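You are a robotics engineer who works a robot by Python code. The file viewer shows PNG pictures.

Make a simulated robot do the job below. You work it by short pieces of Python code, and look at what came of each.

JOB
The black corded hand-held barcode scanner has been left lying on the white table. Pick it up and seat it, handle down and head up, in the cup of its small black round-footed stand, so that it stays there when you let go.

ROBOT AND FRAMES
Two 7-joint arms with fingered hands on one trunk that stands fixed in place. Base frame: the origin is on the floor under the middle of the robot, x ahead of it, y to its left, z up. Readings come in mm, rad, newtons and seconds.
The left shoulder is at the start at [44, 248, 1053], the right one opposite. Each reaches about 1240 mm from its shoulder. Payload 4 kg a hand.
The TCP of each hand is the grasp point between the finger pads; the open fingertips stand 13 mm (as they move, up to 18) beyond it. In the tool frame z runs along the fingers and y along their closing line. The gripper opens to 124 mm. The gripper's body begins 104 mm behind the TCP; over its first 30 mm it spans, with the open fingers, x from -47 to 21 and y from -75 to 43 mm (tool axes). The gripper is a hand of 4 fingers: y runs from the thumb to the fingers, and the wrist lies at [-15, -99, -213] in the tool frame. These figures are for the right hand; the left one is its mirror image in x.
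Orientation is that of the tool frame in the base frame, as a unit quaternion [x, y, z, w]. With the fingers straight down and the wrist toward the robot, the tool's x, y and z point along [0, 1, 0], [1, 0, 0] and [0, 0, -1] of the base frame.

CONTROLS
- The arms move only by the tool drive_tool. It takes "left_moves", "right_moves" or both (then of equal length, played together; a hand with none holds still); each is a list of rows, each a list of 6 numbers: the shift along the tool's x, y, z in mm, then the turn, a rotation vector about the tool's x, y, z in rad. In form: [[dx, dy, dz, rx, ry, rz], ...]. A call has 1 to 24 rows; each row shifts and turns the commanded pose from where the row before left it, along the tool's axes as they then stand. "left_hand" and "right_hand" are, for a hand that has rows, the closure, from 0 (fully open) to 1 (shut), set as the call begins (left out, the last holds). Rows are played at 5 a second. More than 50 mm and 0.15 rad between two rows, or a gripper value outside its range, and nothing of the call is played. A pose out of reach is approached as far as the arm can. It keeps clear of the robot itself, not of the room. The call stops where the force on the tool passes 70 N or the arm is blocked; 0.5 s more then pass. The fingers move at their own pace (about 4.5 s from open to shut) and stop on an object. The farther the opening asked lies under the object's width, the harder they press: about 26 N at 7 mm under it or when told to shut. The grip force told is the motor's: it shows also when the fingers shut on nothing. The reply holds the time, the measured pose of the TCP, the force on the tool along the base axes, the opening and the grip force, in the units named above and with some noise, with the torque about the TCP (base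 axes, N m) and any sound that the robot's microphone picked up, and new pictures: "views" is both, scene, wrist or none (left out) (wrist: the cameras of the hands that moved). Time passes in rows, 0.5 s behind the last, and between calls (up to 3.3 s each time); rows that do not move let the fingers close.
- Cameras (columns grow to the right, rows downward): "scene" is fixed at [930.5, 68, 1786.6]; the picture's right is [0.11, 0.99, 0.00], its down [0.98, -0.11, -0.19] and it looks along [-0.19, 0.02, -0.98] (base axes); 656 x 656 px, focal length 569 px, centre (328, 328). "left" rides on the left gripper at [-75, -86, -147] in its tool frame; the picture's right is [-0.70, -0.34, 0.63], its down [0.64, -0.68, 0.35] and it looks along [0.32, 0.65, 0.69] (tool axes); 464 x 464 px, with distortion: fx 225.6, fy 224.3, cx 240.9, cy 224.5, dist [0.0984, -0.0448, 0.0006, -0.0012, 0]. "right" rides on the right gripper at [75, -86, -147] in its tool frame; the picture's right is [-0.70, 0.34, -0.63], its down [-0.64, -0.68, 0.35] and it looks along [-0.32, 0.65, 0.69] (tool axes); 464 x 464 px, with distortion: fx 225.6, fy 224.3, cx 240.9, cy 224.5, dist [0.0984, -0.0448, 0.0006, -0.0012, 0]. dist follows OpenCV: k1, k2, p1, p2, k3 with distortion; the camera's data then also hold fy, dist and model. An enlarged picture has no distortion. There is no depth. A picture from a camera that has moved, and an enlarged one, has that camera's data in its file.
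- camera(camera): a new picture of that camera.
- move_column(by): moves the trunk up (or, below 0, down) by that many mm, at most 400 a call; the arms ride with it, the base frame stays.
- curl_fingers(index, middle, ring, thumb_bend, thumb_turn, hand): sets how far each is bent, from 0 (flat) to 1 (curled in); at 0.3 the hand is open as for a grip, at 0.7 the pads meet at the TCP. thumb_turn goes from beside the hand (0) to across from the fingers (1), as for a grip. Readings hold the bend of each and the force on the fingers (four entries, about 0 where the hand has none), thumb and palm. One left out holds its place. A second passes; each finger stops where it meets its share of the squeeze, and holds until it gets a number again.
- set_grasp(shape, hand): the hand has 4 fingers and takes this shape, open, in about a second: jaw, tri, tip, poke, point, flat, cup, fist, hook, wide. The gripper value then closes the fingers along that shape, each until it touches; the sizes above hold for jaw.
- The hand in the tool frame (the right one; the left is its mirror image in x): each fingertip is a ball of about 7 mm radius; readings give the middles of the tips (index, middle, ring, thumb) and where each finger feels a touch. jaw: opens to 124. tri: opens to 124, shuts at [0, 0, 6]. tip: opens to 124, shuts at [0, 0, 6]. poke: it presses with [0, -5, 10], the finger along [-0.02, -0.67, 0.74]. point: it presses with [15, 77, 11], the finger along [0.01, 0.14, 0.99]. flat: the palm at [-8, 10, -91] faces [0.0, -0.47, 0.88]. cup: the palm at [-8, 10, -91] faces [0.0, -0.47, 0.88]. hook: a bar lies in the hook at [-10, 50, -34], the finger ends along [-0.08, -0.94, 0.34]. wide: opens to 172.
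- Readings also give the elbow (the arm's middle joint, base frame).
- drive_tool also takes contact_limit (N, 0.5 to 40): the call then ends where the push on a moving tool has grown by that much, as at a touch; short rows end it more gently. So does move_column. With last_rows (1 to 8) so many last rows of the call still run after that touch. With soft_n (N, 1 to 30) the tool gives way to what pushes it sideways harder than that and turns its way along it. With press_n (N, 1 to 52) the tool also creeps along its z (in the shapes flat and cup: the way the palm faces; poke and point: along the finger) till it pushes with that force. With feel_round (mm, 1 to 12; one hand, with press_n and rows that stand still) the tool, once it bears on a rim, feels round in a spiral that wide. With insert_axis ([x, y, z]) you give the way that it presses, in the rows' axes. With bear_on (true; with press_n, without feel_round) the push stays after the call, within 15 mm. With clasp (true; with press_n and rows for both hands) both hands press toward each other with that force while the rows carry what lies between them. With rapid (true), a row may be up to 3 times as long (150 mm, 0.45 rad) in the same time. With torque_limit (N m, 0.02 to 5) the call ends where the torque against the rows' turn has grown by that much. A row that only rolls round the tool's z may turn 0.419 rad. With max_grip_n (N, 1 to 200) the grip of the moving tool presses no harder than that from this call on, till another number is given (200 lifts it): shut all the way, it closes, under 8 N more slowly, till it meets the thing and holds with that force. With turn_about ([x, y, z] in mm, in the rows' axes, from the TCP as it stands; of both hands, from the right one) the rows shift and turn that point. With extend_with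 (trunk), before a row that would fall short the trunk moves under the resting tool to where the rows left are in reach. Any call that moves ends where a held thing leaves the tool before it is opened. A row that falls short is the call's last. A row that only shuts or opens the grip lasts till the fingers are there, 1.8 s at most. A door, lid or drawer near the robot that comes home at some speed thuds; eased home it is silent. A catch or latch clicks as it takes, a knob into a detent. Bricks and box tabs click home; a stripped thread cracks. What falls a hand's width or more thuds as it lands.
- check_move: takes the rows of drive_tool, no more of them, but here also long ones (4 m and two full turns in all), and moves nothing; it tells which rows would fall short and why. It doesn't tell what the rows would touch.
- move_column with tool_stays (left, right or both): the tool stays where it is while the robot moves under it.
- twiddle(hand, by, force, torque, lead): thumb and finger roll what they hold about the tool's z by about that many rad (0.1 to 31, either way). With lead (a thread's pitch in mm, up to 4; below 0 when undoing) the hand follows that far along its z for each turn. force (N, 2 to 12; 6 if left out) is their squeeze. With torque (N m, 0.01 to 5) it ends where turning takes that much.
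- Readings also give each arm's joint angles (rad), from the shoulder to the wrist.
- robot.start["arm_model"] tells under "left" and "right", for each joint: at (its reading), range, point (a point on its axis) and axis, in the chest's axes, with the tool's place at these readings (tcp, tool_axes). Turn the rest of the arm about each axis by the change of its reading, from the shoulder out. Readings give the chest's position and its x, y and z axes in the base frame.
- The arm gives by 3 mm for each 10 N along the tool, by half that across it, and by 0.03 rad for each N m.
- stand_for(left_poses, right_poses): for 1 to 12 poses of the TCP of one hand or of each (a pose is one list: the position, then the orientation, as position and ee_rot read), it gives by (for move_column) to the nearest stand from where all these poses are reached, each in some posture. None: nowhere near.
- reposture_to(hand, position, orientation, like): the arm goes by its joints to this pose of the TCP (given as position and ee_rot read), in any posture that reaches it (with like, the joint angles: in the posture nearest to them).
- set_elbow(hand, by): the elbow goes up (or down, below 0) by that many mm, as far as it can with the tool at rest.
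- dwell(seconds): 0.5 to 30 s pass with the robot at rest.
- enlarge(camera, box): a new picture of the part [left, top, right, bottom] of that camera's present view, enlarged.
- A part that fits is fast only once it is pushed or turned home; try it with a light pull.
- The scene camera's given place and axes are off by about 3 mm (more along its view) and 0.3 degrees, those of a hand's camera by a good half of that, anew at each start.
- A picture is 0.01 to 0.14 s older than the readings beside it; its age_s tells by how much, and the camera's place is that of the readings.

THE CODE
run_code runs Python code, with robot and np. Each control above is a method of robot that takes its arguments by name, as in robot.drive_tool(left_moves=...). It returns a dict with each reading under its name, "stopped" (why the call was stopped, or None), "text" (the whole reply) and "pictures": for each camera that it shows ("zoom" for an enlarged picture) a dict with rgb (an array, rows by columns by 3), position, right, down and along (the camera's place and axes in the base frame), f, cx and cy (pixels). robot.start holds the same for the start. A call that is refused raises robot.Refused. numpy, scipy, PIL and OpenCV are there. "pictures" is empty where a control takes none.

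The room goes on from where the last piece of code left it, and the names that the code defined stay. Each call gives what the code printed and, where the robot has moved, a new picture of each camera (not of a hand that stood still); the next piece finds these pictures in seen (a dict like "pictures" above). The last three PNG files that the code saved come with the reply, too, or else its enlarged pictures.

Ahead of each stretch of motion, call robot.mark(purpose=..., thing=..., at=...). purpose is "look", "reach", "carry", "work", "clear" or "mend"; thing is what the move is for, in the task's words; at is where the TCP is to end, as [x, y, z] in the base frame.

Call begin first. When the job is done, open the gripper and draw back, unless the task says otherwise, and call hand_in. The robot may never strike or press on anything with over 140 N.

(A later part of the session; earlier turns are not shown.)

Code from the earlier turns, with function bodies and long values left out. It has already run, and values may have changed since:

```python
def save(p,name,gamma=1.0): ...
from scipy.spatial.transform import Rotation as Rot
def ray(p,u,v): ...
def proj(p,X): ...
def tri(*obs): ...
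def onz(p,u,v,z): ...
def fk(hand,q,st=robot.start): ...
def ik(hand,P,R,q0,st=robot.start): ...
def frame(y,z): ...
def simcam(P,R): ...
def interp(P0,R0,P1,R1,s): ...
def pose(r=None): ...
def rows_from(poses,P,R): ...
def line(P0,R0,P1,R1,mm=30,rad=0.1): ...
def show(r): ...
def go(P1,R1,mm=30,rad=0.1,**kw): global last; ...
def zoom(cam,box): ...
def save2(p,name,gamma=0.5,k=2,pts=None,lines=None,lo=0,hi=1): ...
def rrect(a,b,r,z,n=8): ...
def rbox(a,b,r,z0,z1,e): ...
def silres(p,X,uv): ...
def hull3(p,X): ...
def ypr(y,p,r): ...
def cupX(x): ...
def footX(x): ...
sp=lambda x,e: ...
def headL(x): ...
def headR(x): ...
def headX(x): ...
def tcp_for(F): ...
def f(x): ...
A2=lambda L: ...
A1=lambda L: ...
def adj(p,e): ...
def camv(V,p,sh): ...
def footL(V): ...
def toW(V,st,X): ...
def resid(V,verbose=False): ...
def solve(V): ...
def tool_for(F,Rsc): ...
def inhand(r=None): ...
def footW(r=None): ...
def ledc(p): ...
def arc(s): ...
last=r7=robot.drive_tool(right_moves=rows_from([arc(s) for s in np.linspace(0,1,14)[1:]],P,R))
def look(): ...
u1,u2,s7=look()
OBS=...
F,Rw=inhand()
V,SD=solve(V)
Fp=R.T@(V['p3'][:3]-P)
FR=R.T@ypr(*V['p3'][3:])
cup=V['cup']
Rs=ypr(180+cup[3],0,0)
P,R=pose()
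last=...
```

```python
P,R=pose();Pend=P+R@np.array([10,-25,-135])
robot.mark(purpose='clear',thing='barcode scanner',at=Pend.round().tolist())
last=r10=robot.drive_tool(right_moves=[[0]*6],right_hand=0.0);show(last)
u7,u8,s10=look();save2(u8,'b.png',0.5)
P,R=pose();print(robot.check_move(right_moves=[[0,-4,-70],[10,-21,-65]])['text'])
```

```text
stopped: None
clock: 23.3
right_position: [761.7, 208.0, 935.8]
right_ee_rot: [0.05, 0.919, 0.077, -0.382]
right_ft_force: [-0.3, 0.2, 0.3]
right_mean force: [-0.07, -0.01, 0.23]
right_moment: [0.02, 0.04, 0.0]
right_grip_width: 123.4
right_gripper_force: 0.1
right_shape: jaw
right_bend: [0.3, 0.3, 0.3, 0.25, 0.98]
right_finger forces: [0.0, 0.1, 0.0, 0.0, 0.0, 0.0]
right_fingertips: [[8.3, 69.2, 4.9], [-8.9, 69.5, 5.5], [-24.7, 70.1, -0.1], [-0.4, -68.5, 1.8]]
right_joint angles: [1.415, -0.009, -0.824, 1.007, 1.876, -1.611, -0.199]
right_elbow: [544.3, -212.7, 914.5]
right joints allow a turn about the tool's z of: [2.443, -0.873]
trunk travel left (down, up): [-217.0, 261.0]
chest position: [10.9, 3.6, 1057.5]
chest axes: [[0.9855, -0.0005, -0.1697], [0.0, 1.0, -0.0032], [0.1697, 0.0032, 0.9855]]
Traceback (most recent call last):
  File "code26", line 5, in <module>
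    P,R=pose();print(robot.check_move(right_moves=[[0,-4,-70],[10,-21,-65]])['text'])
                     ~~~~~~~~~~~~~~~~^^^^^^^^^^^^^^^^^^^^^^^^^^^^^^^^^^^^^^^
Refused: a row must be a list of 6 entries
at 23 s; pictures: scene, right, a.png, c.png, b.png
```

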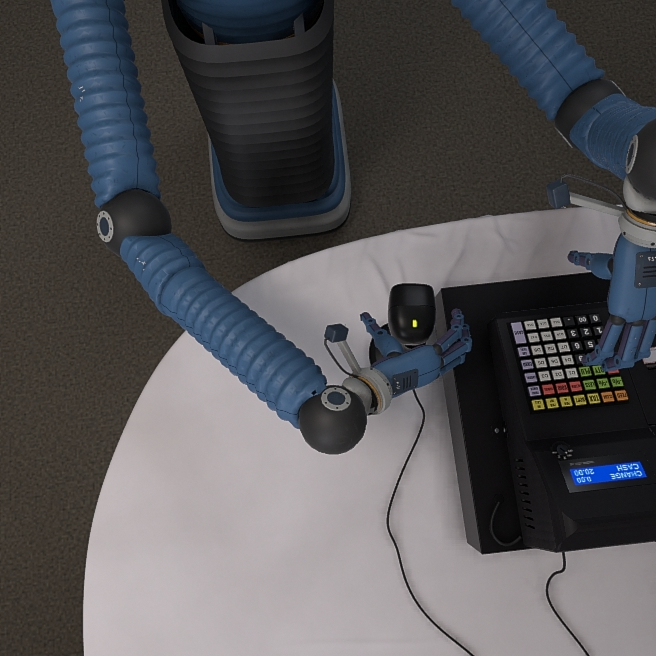

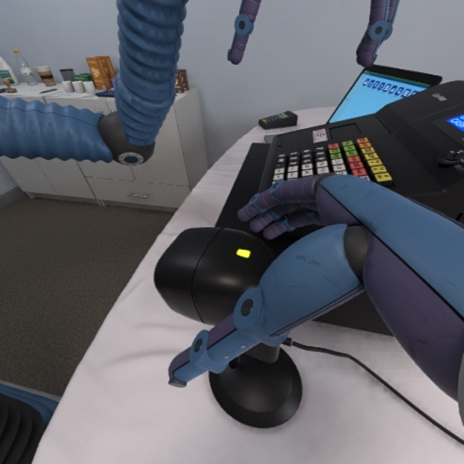

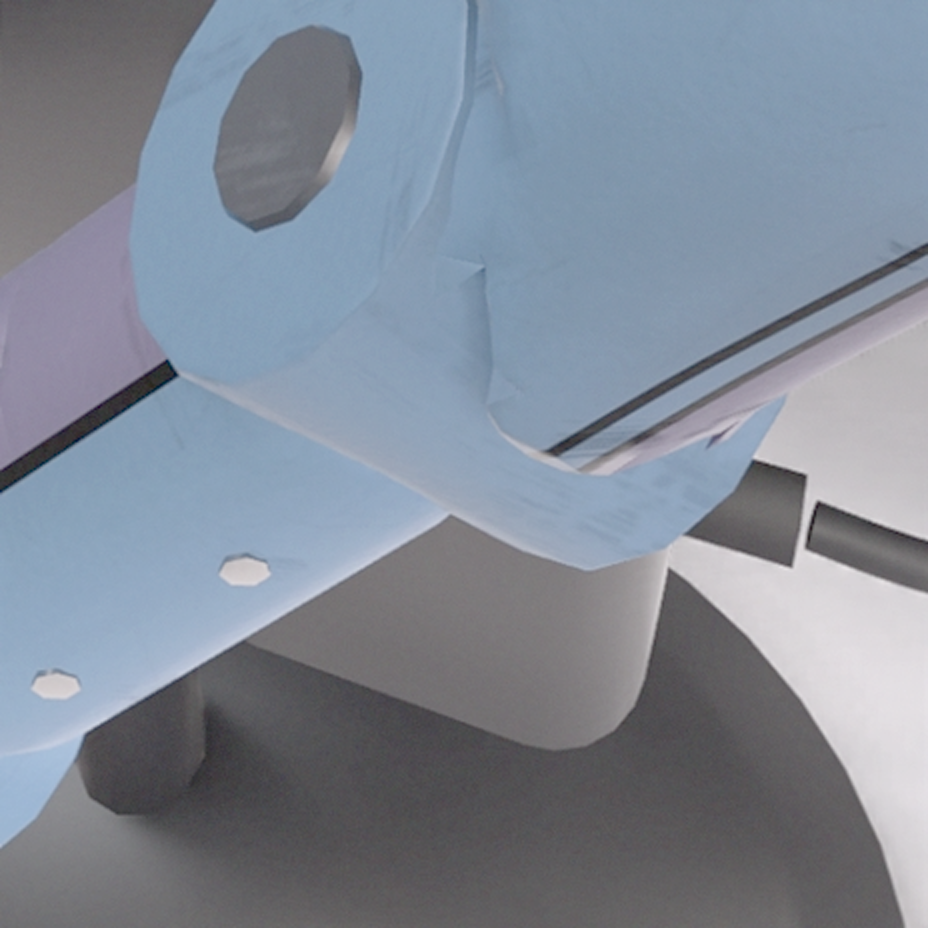

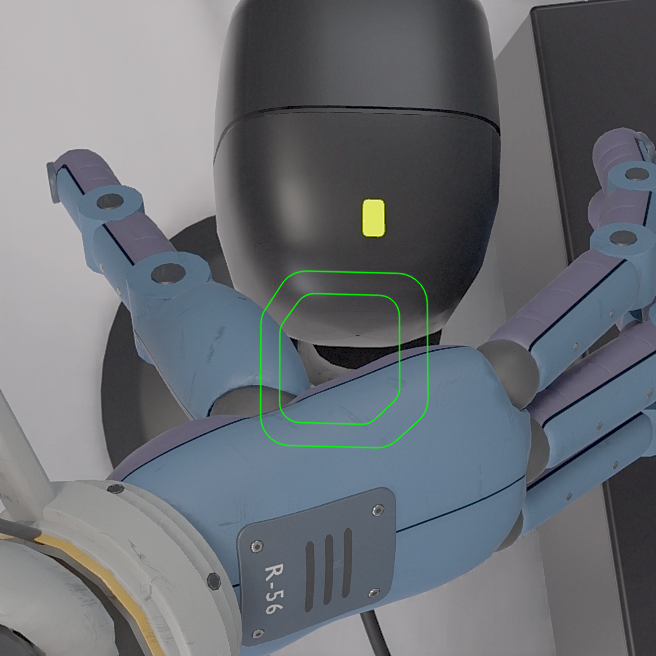

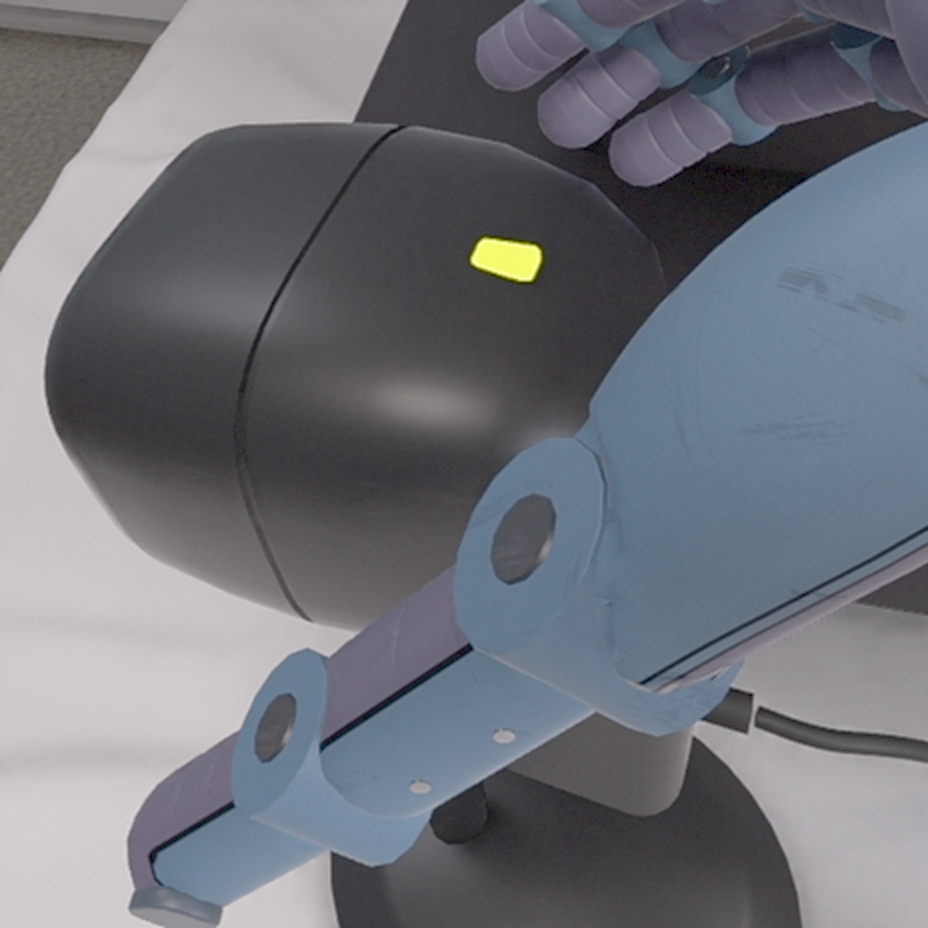

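```python
P,R=pose();Pm=P+R@np.array([0,0,-115]);Pend=np.array([835,110,1060.])
path=[((1-s)**3*P+3*s*(1-s)**2*(P+R@np.array([0,0,-70]))+3*s*s*(1-s)*(Pm+[0,0,20])+s**3*Pend,R) for s in np.linspace(0,1,11)[1:]]
print([(R.T@(p-P)).round().tolist() for p,_ in path])
rows=rows_from(path,P,R);ck=robot.check_move(right_moves=rows)['text'];print(ck)
if 'every row is in reach' in ck:
    robot.mark(purpose='clear',thing='barcode scanner',at=Pend.tolist())
    last=r11=robot.drive_tool(right_moves=rows);show(last)
    u,v=proj(simcam(*pose()),cup[:3]+[-10,0,25])[0]
    e1=zoom('right',[u-85,v-85,u+85,v+85]);c=adj(e1,V['eh']);save2(c,'a.png',0.5,lines=[hull3(c,cupX(cup))])
    e2=zoom('scene',[345,275,465,395]);save2(e2,'b.png',0.5,k=1)
    print('LED now',tri((c,*ledc(e1)),(adj(e2,V['es']),*ledc(e2))),'at release',tri((adj(u8,V['eh']),*ledc(u8)),(adj(s10,V['es']),*ledc(s10))))
    print(onz(e2,*ledc(e2),960),onz(s10,*ledc(s10),960))
```

```text
[[0.0, -0.0, -21.0], [2.0, -0.0, -40.0], [4.0, -2.0, -59.0], [6.0, -4.0, -77.0], [10.0, -8.0, -94.0], [13.0, -15.0, -109.0], [18.0, -24.0, -123.0], [23.0, -36.0, -136.0], [28.0, -52.0, -146.0], [33.0, -72.0, -155.0]]
every row is in reach
right fingertips at the last pose, as now bent (base frame): [[836.0, 179.0, 1071.0], [848.0, 178.0, 1059.0], [862.0, 178.0, 1051.0], [823.0, 42.0, 1054.0]]
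stopped: None
clock: 26.4
right_position: [835.1, 111.1, 1061.4]
right_ee_rot: [0.05, 0.919, 0.077, -0.382]
right_ft_force: [0.5, 0.5, 0.4]
right_moment: [0.0, 0.01, 0.03]
right_grip_width: 123.4
right_gripper_force: 0.3
right_shape: jaw
right_bend: [0.3, 0.3, 0.3, 0.25, 0.98]
right_finger forces: [0.0, 0.0, 0.0, 0.1, 0.0, 0.1]
right_fingertips: [[8.3, 69.2, 4.9], [-8.9, 69.5, 5.5], [-24.7, 70.1, -0.1], [-0.4, -68.5, 1.8]]
right_joint angles: [1.723, 0.066, -1.065, 0.705, 2.236, -1.71, -0.346]
right_elbow: [563.9, -249.8, 1065.8]
right joints allow a turn about the tool's z of: [2.094, -0.349]
trunk travel left (down, up): [-217.0, 261.0]
chest position: [10.4, 3.6, 1057.3]
chest axes: [[0.9855, -0.0006, -0.1697], [0.0001, 1.0, -0.0027], [0.1697, 0.0027, 0.9855]]
LED now (array([775.036, 209.072, 963.12 ]), [0.1, 0.1]) at release (array([774.844, 209.365, 961.66 ]), [0.0, 0.0])
[779.157 213.694 960.   ] [779.11  213.697 960.   ]
at 26 s; pictures: scene, right, a.png, b.png
```

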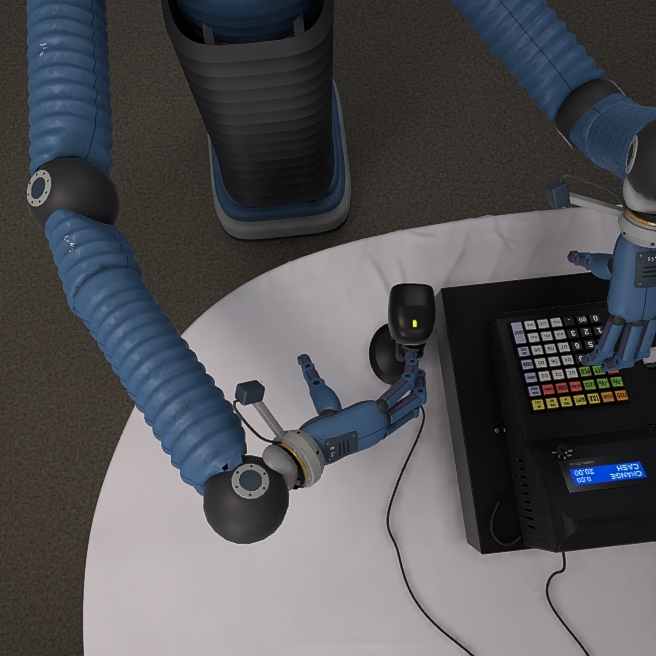

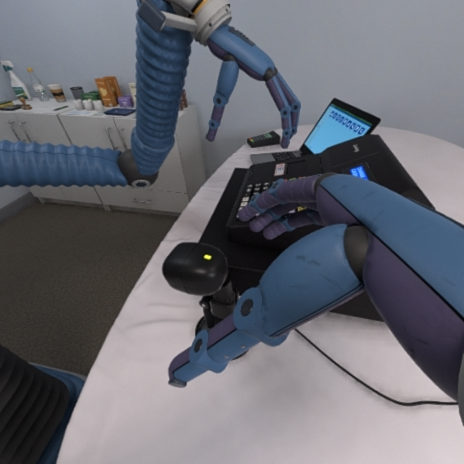

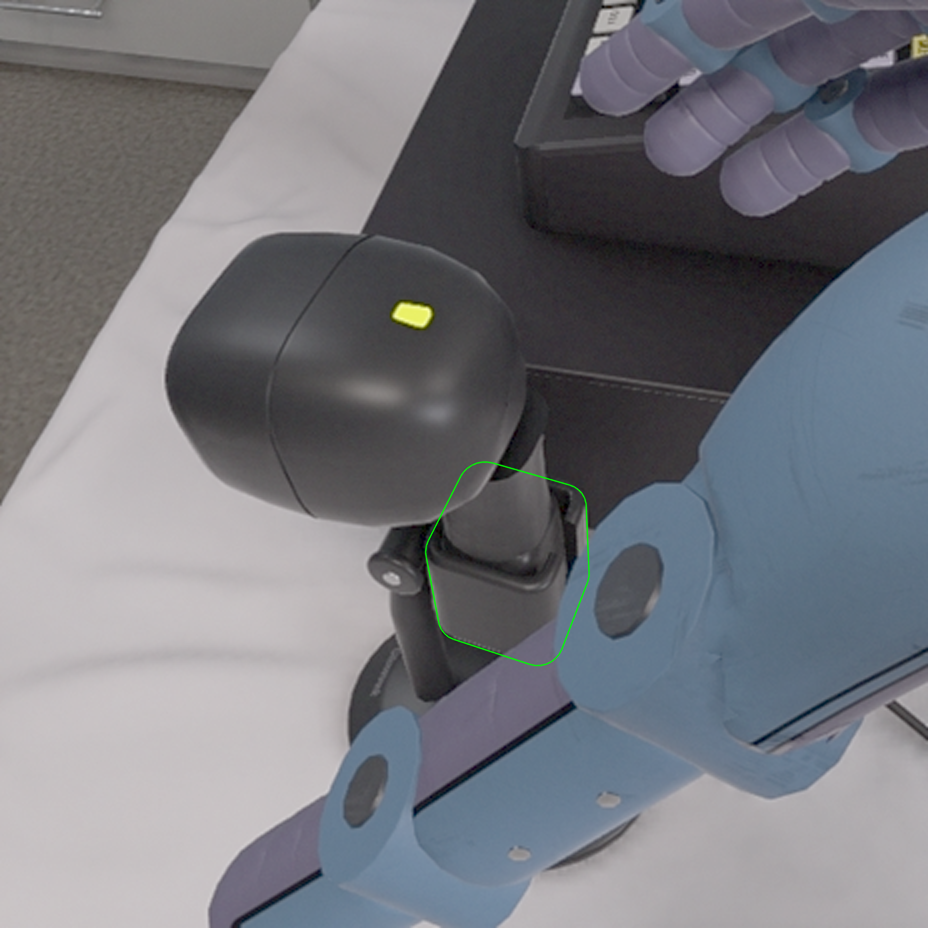

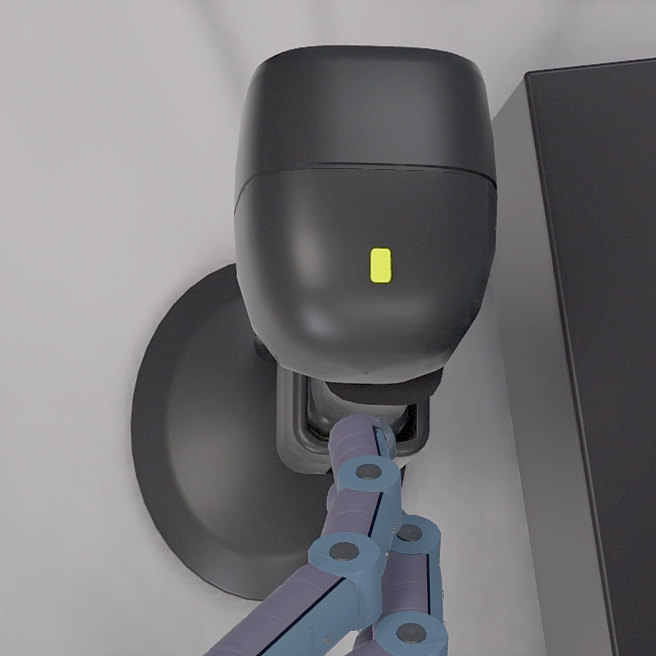

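Request:
hand_in()

```text
Handed in.
```

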